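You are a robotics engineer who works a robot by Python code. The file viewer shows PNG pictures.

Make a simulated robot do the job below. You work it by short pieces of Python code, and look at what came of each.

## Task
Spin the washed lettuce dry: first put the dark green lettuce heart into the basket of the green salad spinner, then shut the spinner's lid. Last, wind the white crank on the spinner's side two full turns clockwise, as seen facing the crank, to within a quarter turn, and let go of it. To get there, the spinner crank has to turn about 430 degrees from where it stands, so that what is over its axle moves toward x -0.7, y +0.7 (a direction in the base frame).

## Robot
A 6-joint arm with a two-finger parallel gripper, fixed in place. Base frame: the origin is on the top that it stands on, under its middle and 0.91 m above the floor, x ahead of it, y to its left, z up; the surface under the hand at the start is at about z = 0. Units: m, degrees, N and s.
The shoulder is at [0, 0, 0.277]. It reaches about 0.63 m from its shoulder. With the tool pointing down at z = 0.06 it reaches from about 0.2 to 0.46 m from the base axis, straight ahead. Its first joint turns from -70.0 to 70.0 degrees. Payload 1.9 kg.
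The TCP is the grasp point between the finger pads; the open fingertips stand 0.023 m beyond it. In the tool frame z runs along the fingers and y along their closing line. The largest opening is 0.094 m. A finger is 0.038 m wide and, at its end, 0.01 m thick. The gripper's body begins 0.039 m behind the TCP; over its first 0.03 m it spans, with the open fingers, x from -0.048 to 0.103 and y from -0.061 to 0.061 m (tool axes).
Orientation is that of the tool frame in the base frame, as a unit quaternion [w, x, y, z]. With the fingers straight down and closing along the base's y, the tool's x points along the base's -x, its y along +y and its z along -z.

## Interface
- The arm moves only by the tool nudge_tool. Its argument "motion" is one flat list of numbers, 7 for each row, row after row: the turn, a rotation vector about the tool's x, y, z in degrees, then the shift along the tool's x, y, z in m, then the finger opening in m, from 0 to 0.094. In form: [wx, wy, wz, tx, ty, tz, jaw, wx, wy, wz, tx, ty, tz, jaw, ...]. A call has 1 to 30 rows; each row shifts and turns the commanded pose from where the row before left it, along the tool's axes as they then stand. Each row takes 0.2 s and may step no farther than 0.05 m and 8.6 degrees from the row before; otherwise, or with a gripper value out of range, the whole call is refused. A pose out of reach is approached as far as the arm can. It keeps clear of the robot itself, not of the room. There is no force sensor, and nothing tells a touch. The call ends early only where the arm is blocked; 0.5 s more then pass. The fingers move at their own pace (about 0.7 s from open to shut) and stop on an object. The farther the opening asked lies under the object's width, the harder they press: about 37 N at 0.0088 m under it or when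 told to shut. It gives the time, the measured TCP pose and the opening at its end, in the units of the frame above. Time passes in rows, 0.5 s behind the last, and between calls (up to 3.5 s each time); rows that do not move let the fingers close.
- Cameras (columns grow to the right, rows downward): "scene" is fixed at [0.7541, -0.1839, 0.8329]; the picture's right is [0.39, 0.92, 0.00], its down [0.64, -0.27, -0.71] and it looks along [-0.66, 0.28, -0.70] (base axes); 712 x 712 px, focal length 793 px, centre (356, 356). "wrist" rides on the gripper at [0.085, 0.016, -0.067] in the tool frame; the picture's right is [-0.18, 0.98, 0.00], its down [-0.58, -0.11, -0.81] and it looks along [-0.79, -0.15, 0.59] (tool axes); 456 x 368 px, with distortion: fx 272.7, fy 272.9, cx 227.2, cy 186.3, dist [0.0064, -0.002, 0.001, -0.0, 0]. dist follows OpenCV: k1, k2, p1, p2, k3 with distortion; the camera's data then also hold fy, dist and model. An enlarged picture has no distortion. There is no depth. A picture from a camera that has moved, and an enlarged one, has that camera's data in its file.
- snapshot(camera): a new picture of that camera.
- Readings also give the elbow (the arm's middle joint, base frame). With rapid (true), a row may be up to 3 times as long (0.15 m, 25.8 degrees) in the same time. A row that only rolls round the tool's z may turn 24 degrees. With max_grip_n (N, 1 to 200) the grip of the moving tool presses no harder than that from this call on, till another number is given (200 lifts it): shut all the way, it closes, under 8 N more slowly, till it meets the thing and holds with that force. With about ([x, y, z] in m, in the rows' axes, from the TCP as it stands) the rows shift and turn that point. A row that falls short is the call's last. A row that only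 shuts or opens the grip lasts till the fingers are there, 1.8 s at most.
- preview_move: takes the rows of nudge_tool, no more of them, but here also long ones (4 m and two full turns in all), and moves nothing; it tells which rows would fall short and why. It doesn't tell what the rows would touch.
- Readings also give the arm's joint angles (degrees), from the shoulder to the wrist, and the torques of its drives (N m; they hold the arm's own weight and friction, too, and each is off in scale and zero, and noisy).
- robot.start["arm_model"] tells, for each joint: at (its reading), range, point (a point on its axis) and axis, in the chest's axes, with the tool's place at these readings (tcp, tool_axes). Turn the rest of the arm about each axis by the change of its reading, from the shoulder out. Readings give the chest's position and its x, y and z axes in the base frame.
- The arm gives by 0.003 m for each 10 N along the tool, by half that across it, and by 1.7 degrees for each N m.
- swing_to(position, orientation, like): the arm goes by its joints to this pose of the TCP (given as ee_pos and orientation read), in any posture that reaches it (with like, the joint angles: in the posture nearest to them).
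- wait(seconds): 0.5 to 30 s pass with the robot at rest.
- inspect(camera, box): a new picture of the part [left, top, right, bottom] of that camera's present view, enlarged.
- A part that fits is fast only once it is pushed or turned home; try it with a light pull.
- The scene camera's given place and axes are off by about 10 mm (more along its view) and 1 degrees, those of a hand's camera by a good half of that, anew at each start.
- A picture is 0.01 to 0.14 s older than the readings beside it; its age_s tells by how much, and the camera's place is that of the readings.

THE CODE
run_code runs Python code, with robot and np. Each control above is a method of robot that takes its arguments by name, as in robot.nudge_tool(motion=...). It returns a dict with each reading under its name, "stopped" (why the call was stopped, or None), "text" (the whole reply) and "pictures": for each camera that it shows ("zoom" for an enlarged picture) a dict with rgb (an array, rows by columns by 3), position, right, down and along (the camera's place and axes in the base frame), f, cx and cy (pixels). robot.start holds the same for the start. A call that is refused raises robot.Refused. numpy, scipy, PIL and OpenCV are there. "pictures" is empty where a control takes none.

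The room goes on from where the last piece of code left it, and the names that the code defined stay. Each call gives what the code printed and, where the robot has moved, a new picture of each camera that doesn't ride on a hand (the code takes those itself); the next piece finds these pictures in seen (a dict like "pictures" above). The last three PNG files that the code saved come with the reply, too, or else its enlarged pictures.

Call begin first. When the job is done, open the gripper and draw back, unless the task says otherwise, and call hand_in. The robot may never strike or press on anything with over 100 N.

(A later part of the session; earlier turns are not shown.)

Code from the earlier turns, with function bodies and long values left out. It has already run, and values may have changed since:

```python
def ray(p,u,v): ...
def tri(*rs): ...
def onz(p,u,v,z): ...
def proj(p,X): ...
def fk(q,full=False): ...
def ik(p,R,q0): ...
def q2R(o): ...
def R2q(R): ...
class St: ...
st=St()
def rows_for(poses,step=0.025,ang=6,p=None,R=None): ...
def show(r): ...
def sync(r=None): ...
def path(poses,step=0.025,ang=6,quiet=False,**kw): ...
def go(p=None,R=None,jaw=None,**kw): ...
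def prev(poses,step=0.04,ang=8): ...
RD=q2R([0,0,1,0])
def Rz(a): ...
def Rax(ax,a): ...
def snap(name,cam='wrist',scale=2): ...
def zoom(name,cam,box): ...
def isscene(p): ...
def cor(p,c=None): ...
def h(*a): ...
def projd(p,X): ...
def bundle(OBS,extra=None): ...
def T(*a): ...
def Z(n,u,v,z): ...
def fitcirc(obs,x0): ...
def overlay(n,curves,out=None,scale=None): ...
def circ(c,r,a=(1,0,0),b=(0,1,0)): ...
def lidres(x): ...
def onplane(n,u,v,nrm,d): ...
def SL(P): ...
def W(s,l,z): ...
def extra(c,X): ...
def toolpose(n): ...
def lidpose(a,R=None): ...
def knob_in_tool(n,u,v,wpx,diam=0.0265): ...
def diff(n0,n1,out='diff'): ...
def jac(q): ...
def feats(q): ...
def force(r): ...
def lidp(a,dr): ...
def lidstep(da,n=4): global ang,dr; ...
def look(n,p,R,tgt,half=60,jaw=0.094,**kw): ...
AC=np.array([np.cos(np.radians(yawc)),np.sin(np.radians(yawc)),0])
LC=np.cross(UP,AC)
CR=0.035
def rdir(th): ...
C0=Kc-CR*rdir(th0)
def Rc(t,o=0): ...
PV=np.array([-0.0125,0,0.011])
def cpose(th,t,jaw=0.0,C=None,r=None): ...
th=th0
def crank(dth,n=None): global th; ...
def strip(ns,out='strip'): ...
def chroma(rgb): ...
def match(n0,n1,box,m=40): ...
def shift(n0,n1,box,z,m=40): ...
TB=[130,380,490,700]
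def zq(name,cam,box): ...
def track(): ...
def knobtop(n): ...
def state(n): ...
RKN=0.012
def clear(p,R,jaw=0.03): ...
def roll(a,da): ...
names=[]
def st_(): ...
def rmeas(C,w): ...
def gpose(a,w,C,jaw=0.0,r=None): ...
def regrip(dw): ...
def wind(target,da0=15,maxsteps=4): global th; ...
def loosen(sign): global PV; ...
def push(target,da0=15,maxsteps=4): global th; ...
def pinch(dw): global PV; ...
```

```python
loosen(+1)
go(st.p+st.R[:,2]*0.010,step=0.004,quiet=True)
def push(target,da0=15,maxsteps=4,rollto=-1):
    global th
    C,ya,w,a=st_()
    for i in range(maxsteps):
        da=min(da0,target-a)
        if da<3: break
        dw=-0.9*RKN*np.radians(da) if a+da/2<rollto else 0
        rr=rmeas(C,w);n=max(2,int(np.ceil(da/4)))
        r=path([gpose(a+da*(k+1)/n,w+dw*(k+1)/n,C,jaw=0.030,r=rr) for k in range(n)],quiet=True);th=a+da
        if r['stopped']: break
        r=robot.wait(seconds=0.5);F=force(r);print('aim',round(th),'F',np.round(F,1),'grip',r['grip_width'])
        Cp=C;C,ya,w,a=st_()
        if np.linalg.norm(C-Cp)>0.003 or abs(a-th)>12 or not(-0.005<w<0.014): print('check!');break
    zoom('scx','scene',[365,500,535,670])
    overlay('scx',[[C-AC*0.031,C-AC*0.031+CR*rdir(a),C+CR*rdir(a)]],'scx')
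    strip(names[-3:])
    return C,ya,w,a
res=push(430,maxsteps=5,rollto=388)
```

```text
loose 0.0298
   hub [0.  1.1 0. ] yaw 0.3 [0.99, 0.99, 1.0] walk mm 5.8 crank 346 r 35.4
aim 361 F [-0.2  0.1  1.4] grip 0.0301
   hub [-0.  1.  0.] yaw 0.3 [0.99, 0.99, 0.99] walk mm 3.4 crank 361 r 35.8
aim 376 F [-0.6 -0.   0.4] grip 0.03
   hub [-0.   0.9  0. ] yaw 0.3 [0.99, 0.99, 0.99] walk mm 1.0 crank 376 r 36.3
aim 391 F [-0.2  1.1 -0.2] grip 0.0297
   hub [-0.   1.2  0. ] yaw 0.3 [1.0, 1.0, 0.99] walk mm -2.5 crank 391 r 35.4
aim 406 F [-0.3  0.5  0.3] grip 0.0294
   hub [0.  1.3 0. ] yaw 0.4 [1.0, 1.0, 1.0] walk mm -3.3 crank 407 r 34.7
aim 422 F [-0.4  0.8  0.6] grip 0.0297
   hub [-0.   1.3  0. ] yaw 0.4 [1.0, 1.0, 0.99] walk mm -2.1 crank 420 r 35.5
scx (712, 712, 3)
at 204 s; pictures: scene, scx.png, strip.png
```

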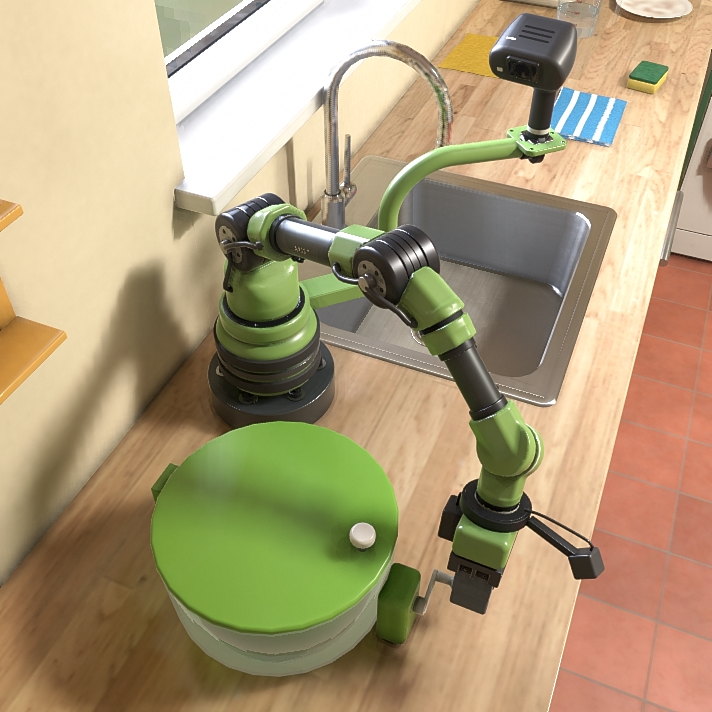

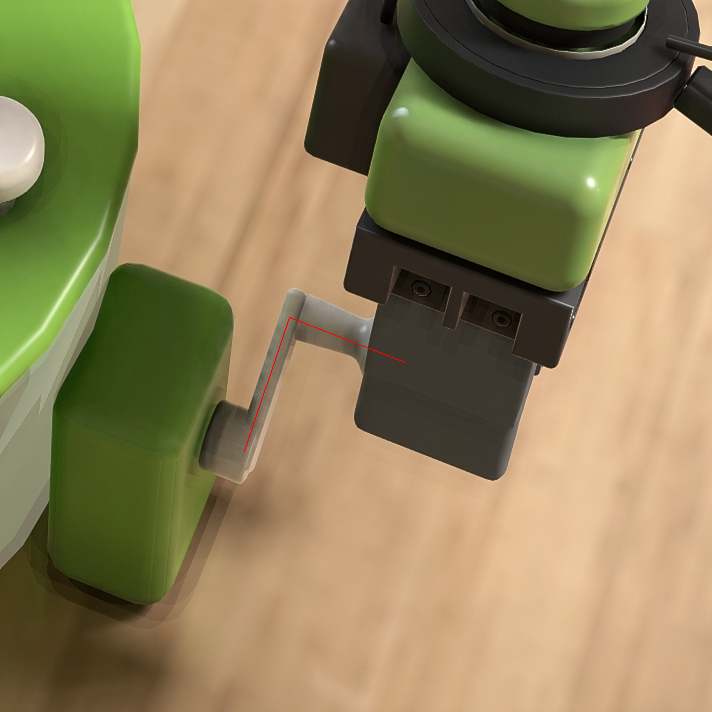

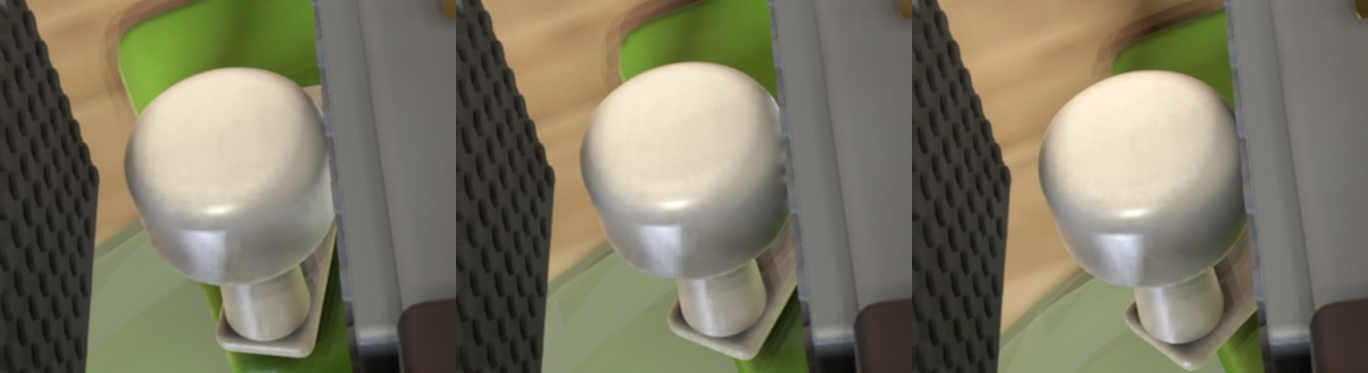

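```python
res=push(435,maxsteps=1)
pinch(0.0)
res=wind(450,maxsteps=2)
go(jaw=0.055);robot.wait(seconds=0.8)
go(st.p-0.05*st.R[:,2],step=0.01)
show(robot.wait(seconds=2.0))
snap('f1');zoom('sf','scene',[365,530,505,670])
```

```text
hub [-0.   1.3  0. ] yaw 0.4 [1.0, 1.0, 0.99] walk mm -2.1 crank 420 r 35.5
aim 435 F [-0.3  0.9 -0.3] grip 0.0297
   hub [-0.   1.3  0. ] yaw 0.4 [0.99, 1.0, 0.98] walk mm -2.1 crank 435 r 35.5
scx (712, 712, 3)
   pinch 0.0238
   hub [-0.1  0.8  0. ] yaw 0.3 [1.0, 1.0, 0.98] walk mm -1.8 crank 435 r 36.1
aim 450 F [ 2.4 -1.4  2. ] grip 0.0238 clear 43.0
   hub [0.1 1.3 0. ] yaw 0.4 [0.99, 1.0, 0.98] walk mm -1.6 crank 453 r 34.9
scx (712, 712, 3)
t 210.5 p [0.418, 0.0953, 0.0706] grip 0.0549 q [-18.8, 66.4, 0.0, 69.1, -36.5, 46.0, 160.8] tau [-0.02, -9.05, 0.16, -2.6, -0.11, -0.08, -0.03] stop None err mm [-2.  -1.1 -0.8] deg 0.12
t 212.8 p [0.407, 0.1061, 0.119] grip 0.0549 q [-20.8, 57.7, 0.0, 73.7, -36.2, 51.1, 158.9] tau [-0.5, -8.94, 0.27, -2.53, -0.13, 0.02, -0.06] stop None err mm [-2.8 -0.8 -0.3] deg 0.33
t 214.8 p [0.4071, 0.1061, 0.1191] grip 0.0549 q [-20.8, 57.7, 0.0, 73.7, -36.2, 51.1, 158.9] tau [-0.27, -8.66, 0.26, -2.72, -0.17, -0.06, -0.01] stop None err mm [-2.7 -0.8 -0.2] deg 0.33
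sf (712, 712, 3)
at 215 s; pictures: scene, strip.png, f1.png, sf.png
```

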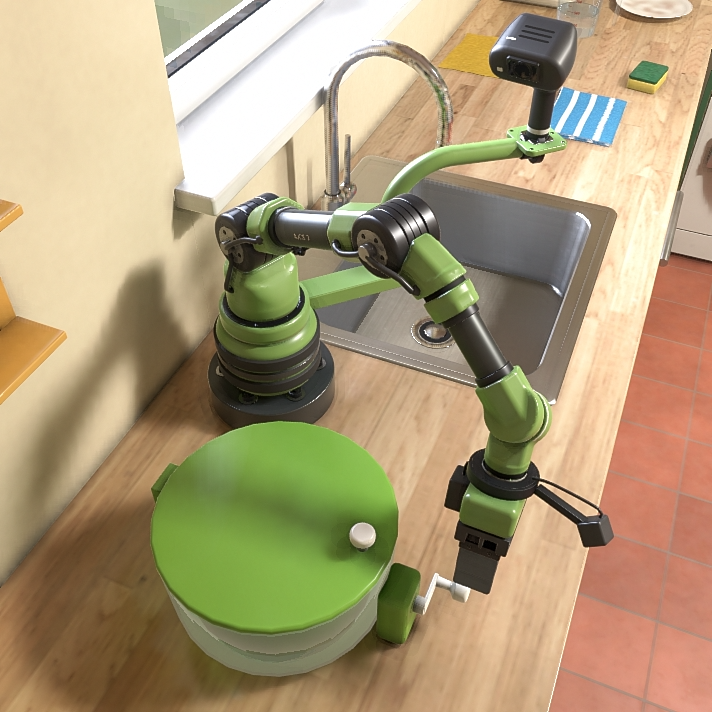

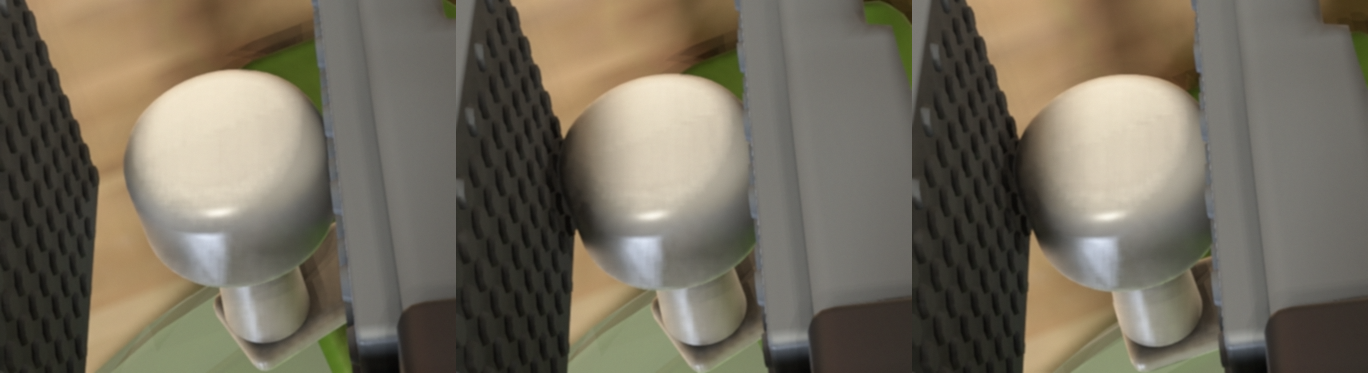

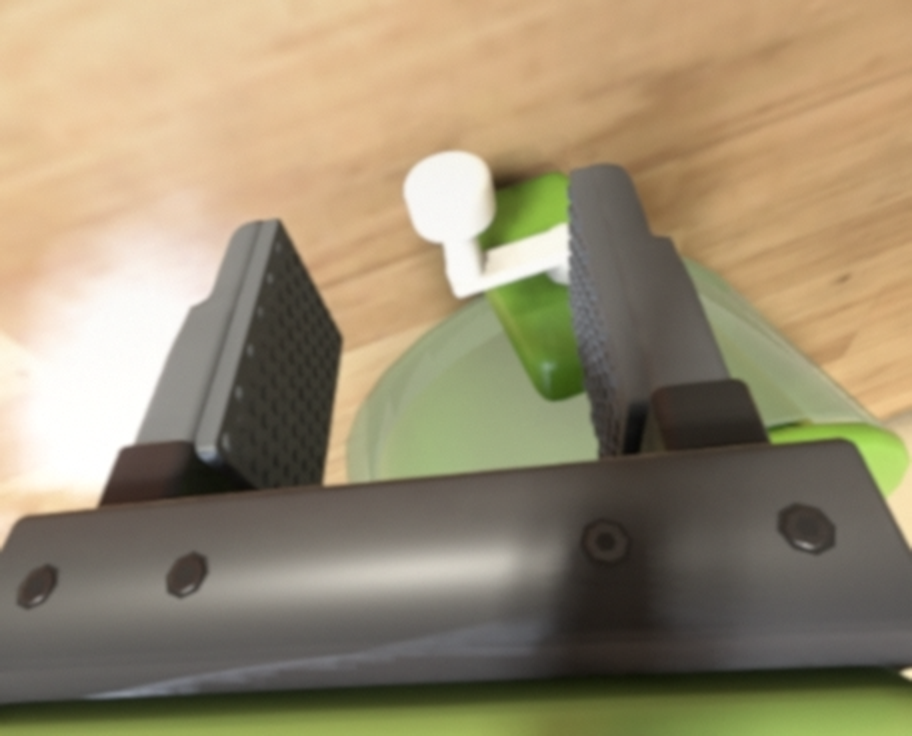

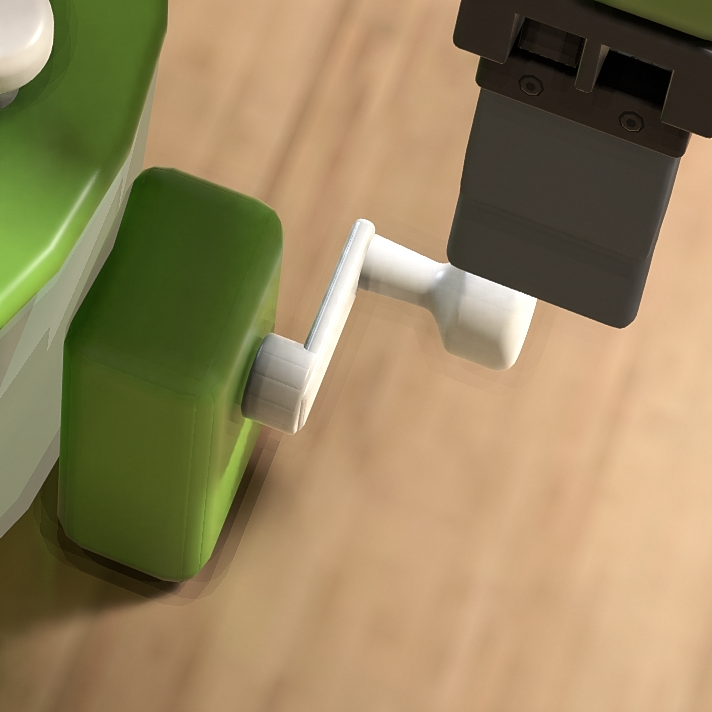

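```python
go(W(0.375,-0.20,0.16),Rz(-125)@RD,jaw=0.094);robot.wait(seconds=0.6);snap('f2')
go(W(0.39,-0.17,0.25),Rz(-110)@RD);robot.wait(seconds=3)
zoom('sf2','scene',[365,530,505,670]);zoom('sf3','scene',TB)
C,ya,ms=track()
K,e=T(('f1',*h(450,195)),('sf2',483,315));v=K-C
print(SL(K),e,'angle',np.degrees(np.arctan2(v@LC,v[2])),'hub',SL(C-C0),ya)
import os;os.remove('sf2.png')
```

```text
t 216.3 p [0.4052, 0.1242, 0.1595] grip 0.094 q [-16.9, 57.9, 0.0, 58.1, -20.9, 75.4, 120.6] tau [0.15, -9.0, 0.36, -2.71, 0.11, -0.08, -0.06] stop None err mm [-1.4  0.5 -0.5] deg 0.31
t 218.3 p [0.3948, 0.1562, 0.2498] grip 0.094 q [-21.6, 52.9, 0.0, 42.9, -31.5, 101.4, 100.3] tau [-0.63, -9.09, 0.21, -3.34, -0.04, 0.11, -0.05] stop None err mm [-1.2  0.6 -0.2] deg 0.4
sf2 (712, 712, 3)
sf3 (712, 712, 3)
[ 0.3508 -0.2312  0.0565] [0.0001, 0.0001] angle 97.61307222875973 hub [0.0001 0.0011 0.    ] 0.3049980415775467
at 221 s; pictures: scene, f2.png, sf3.png
```

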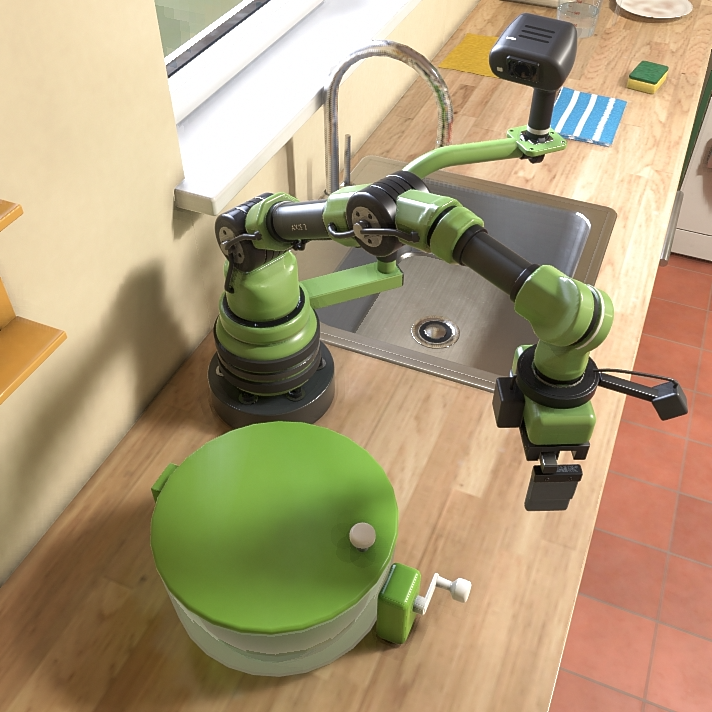

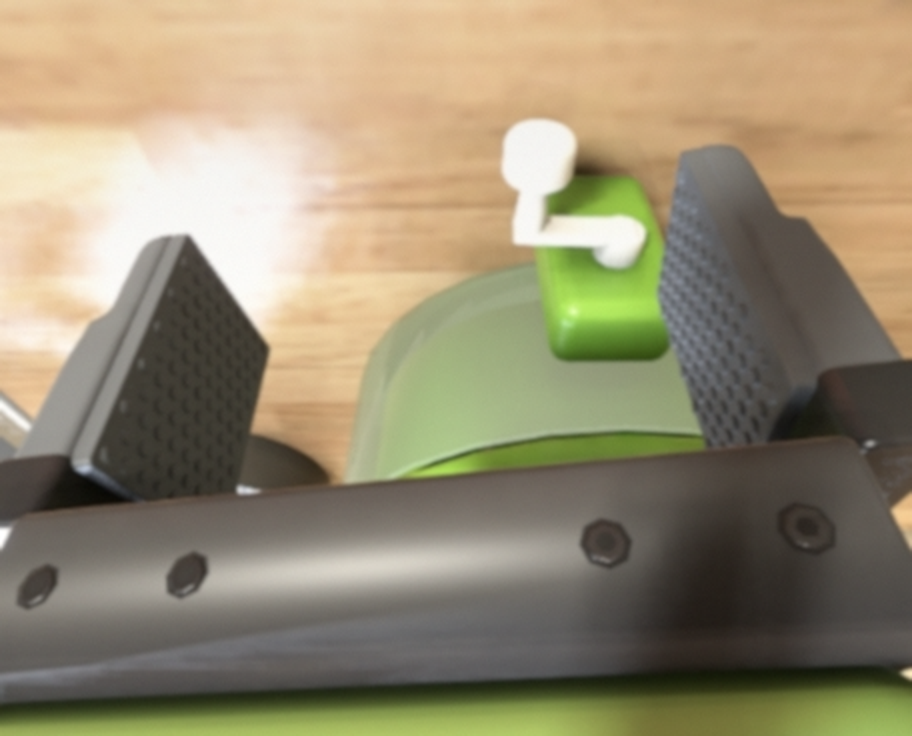

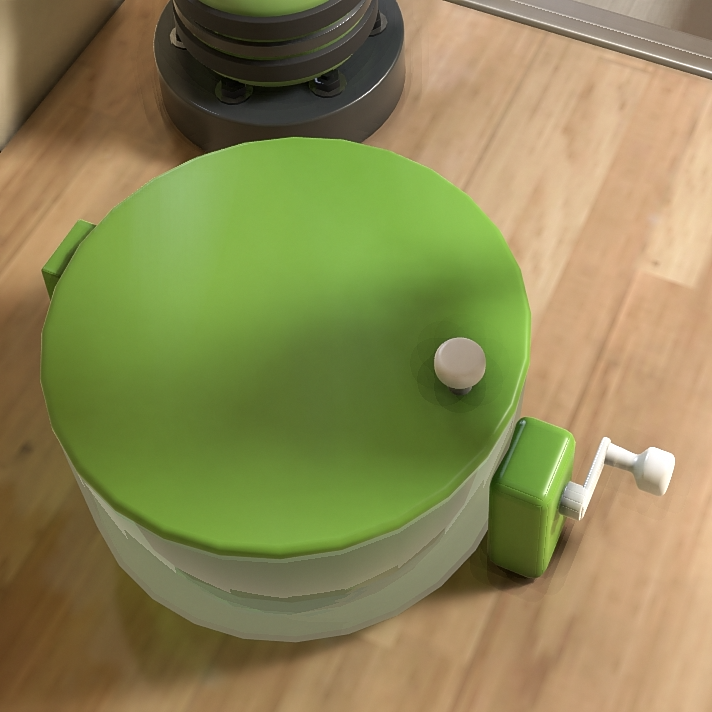

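Request:
hand_in()

```text
Handed in.
```

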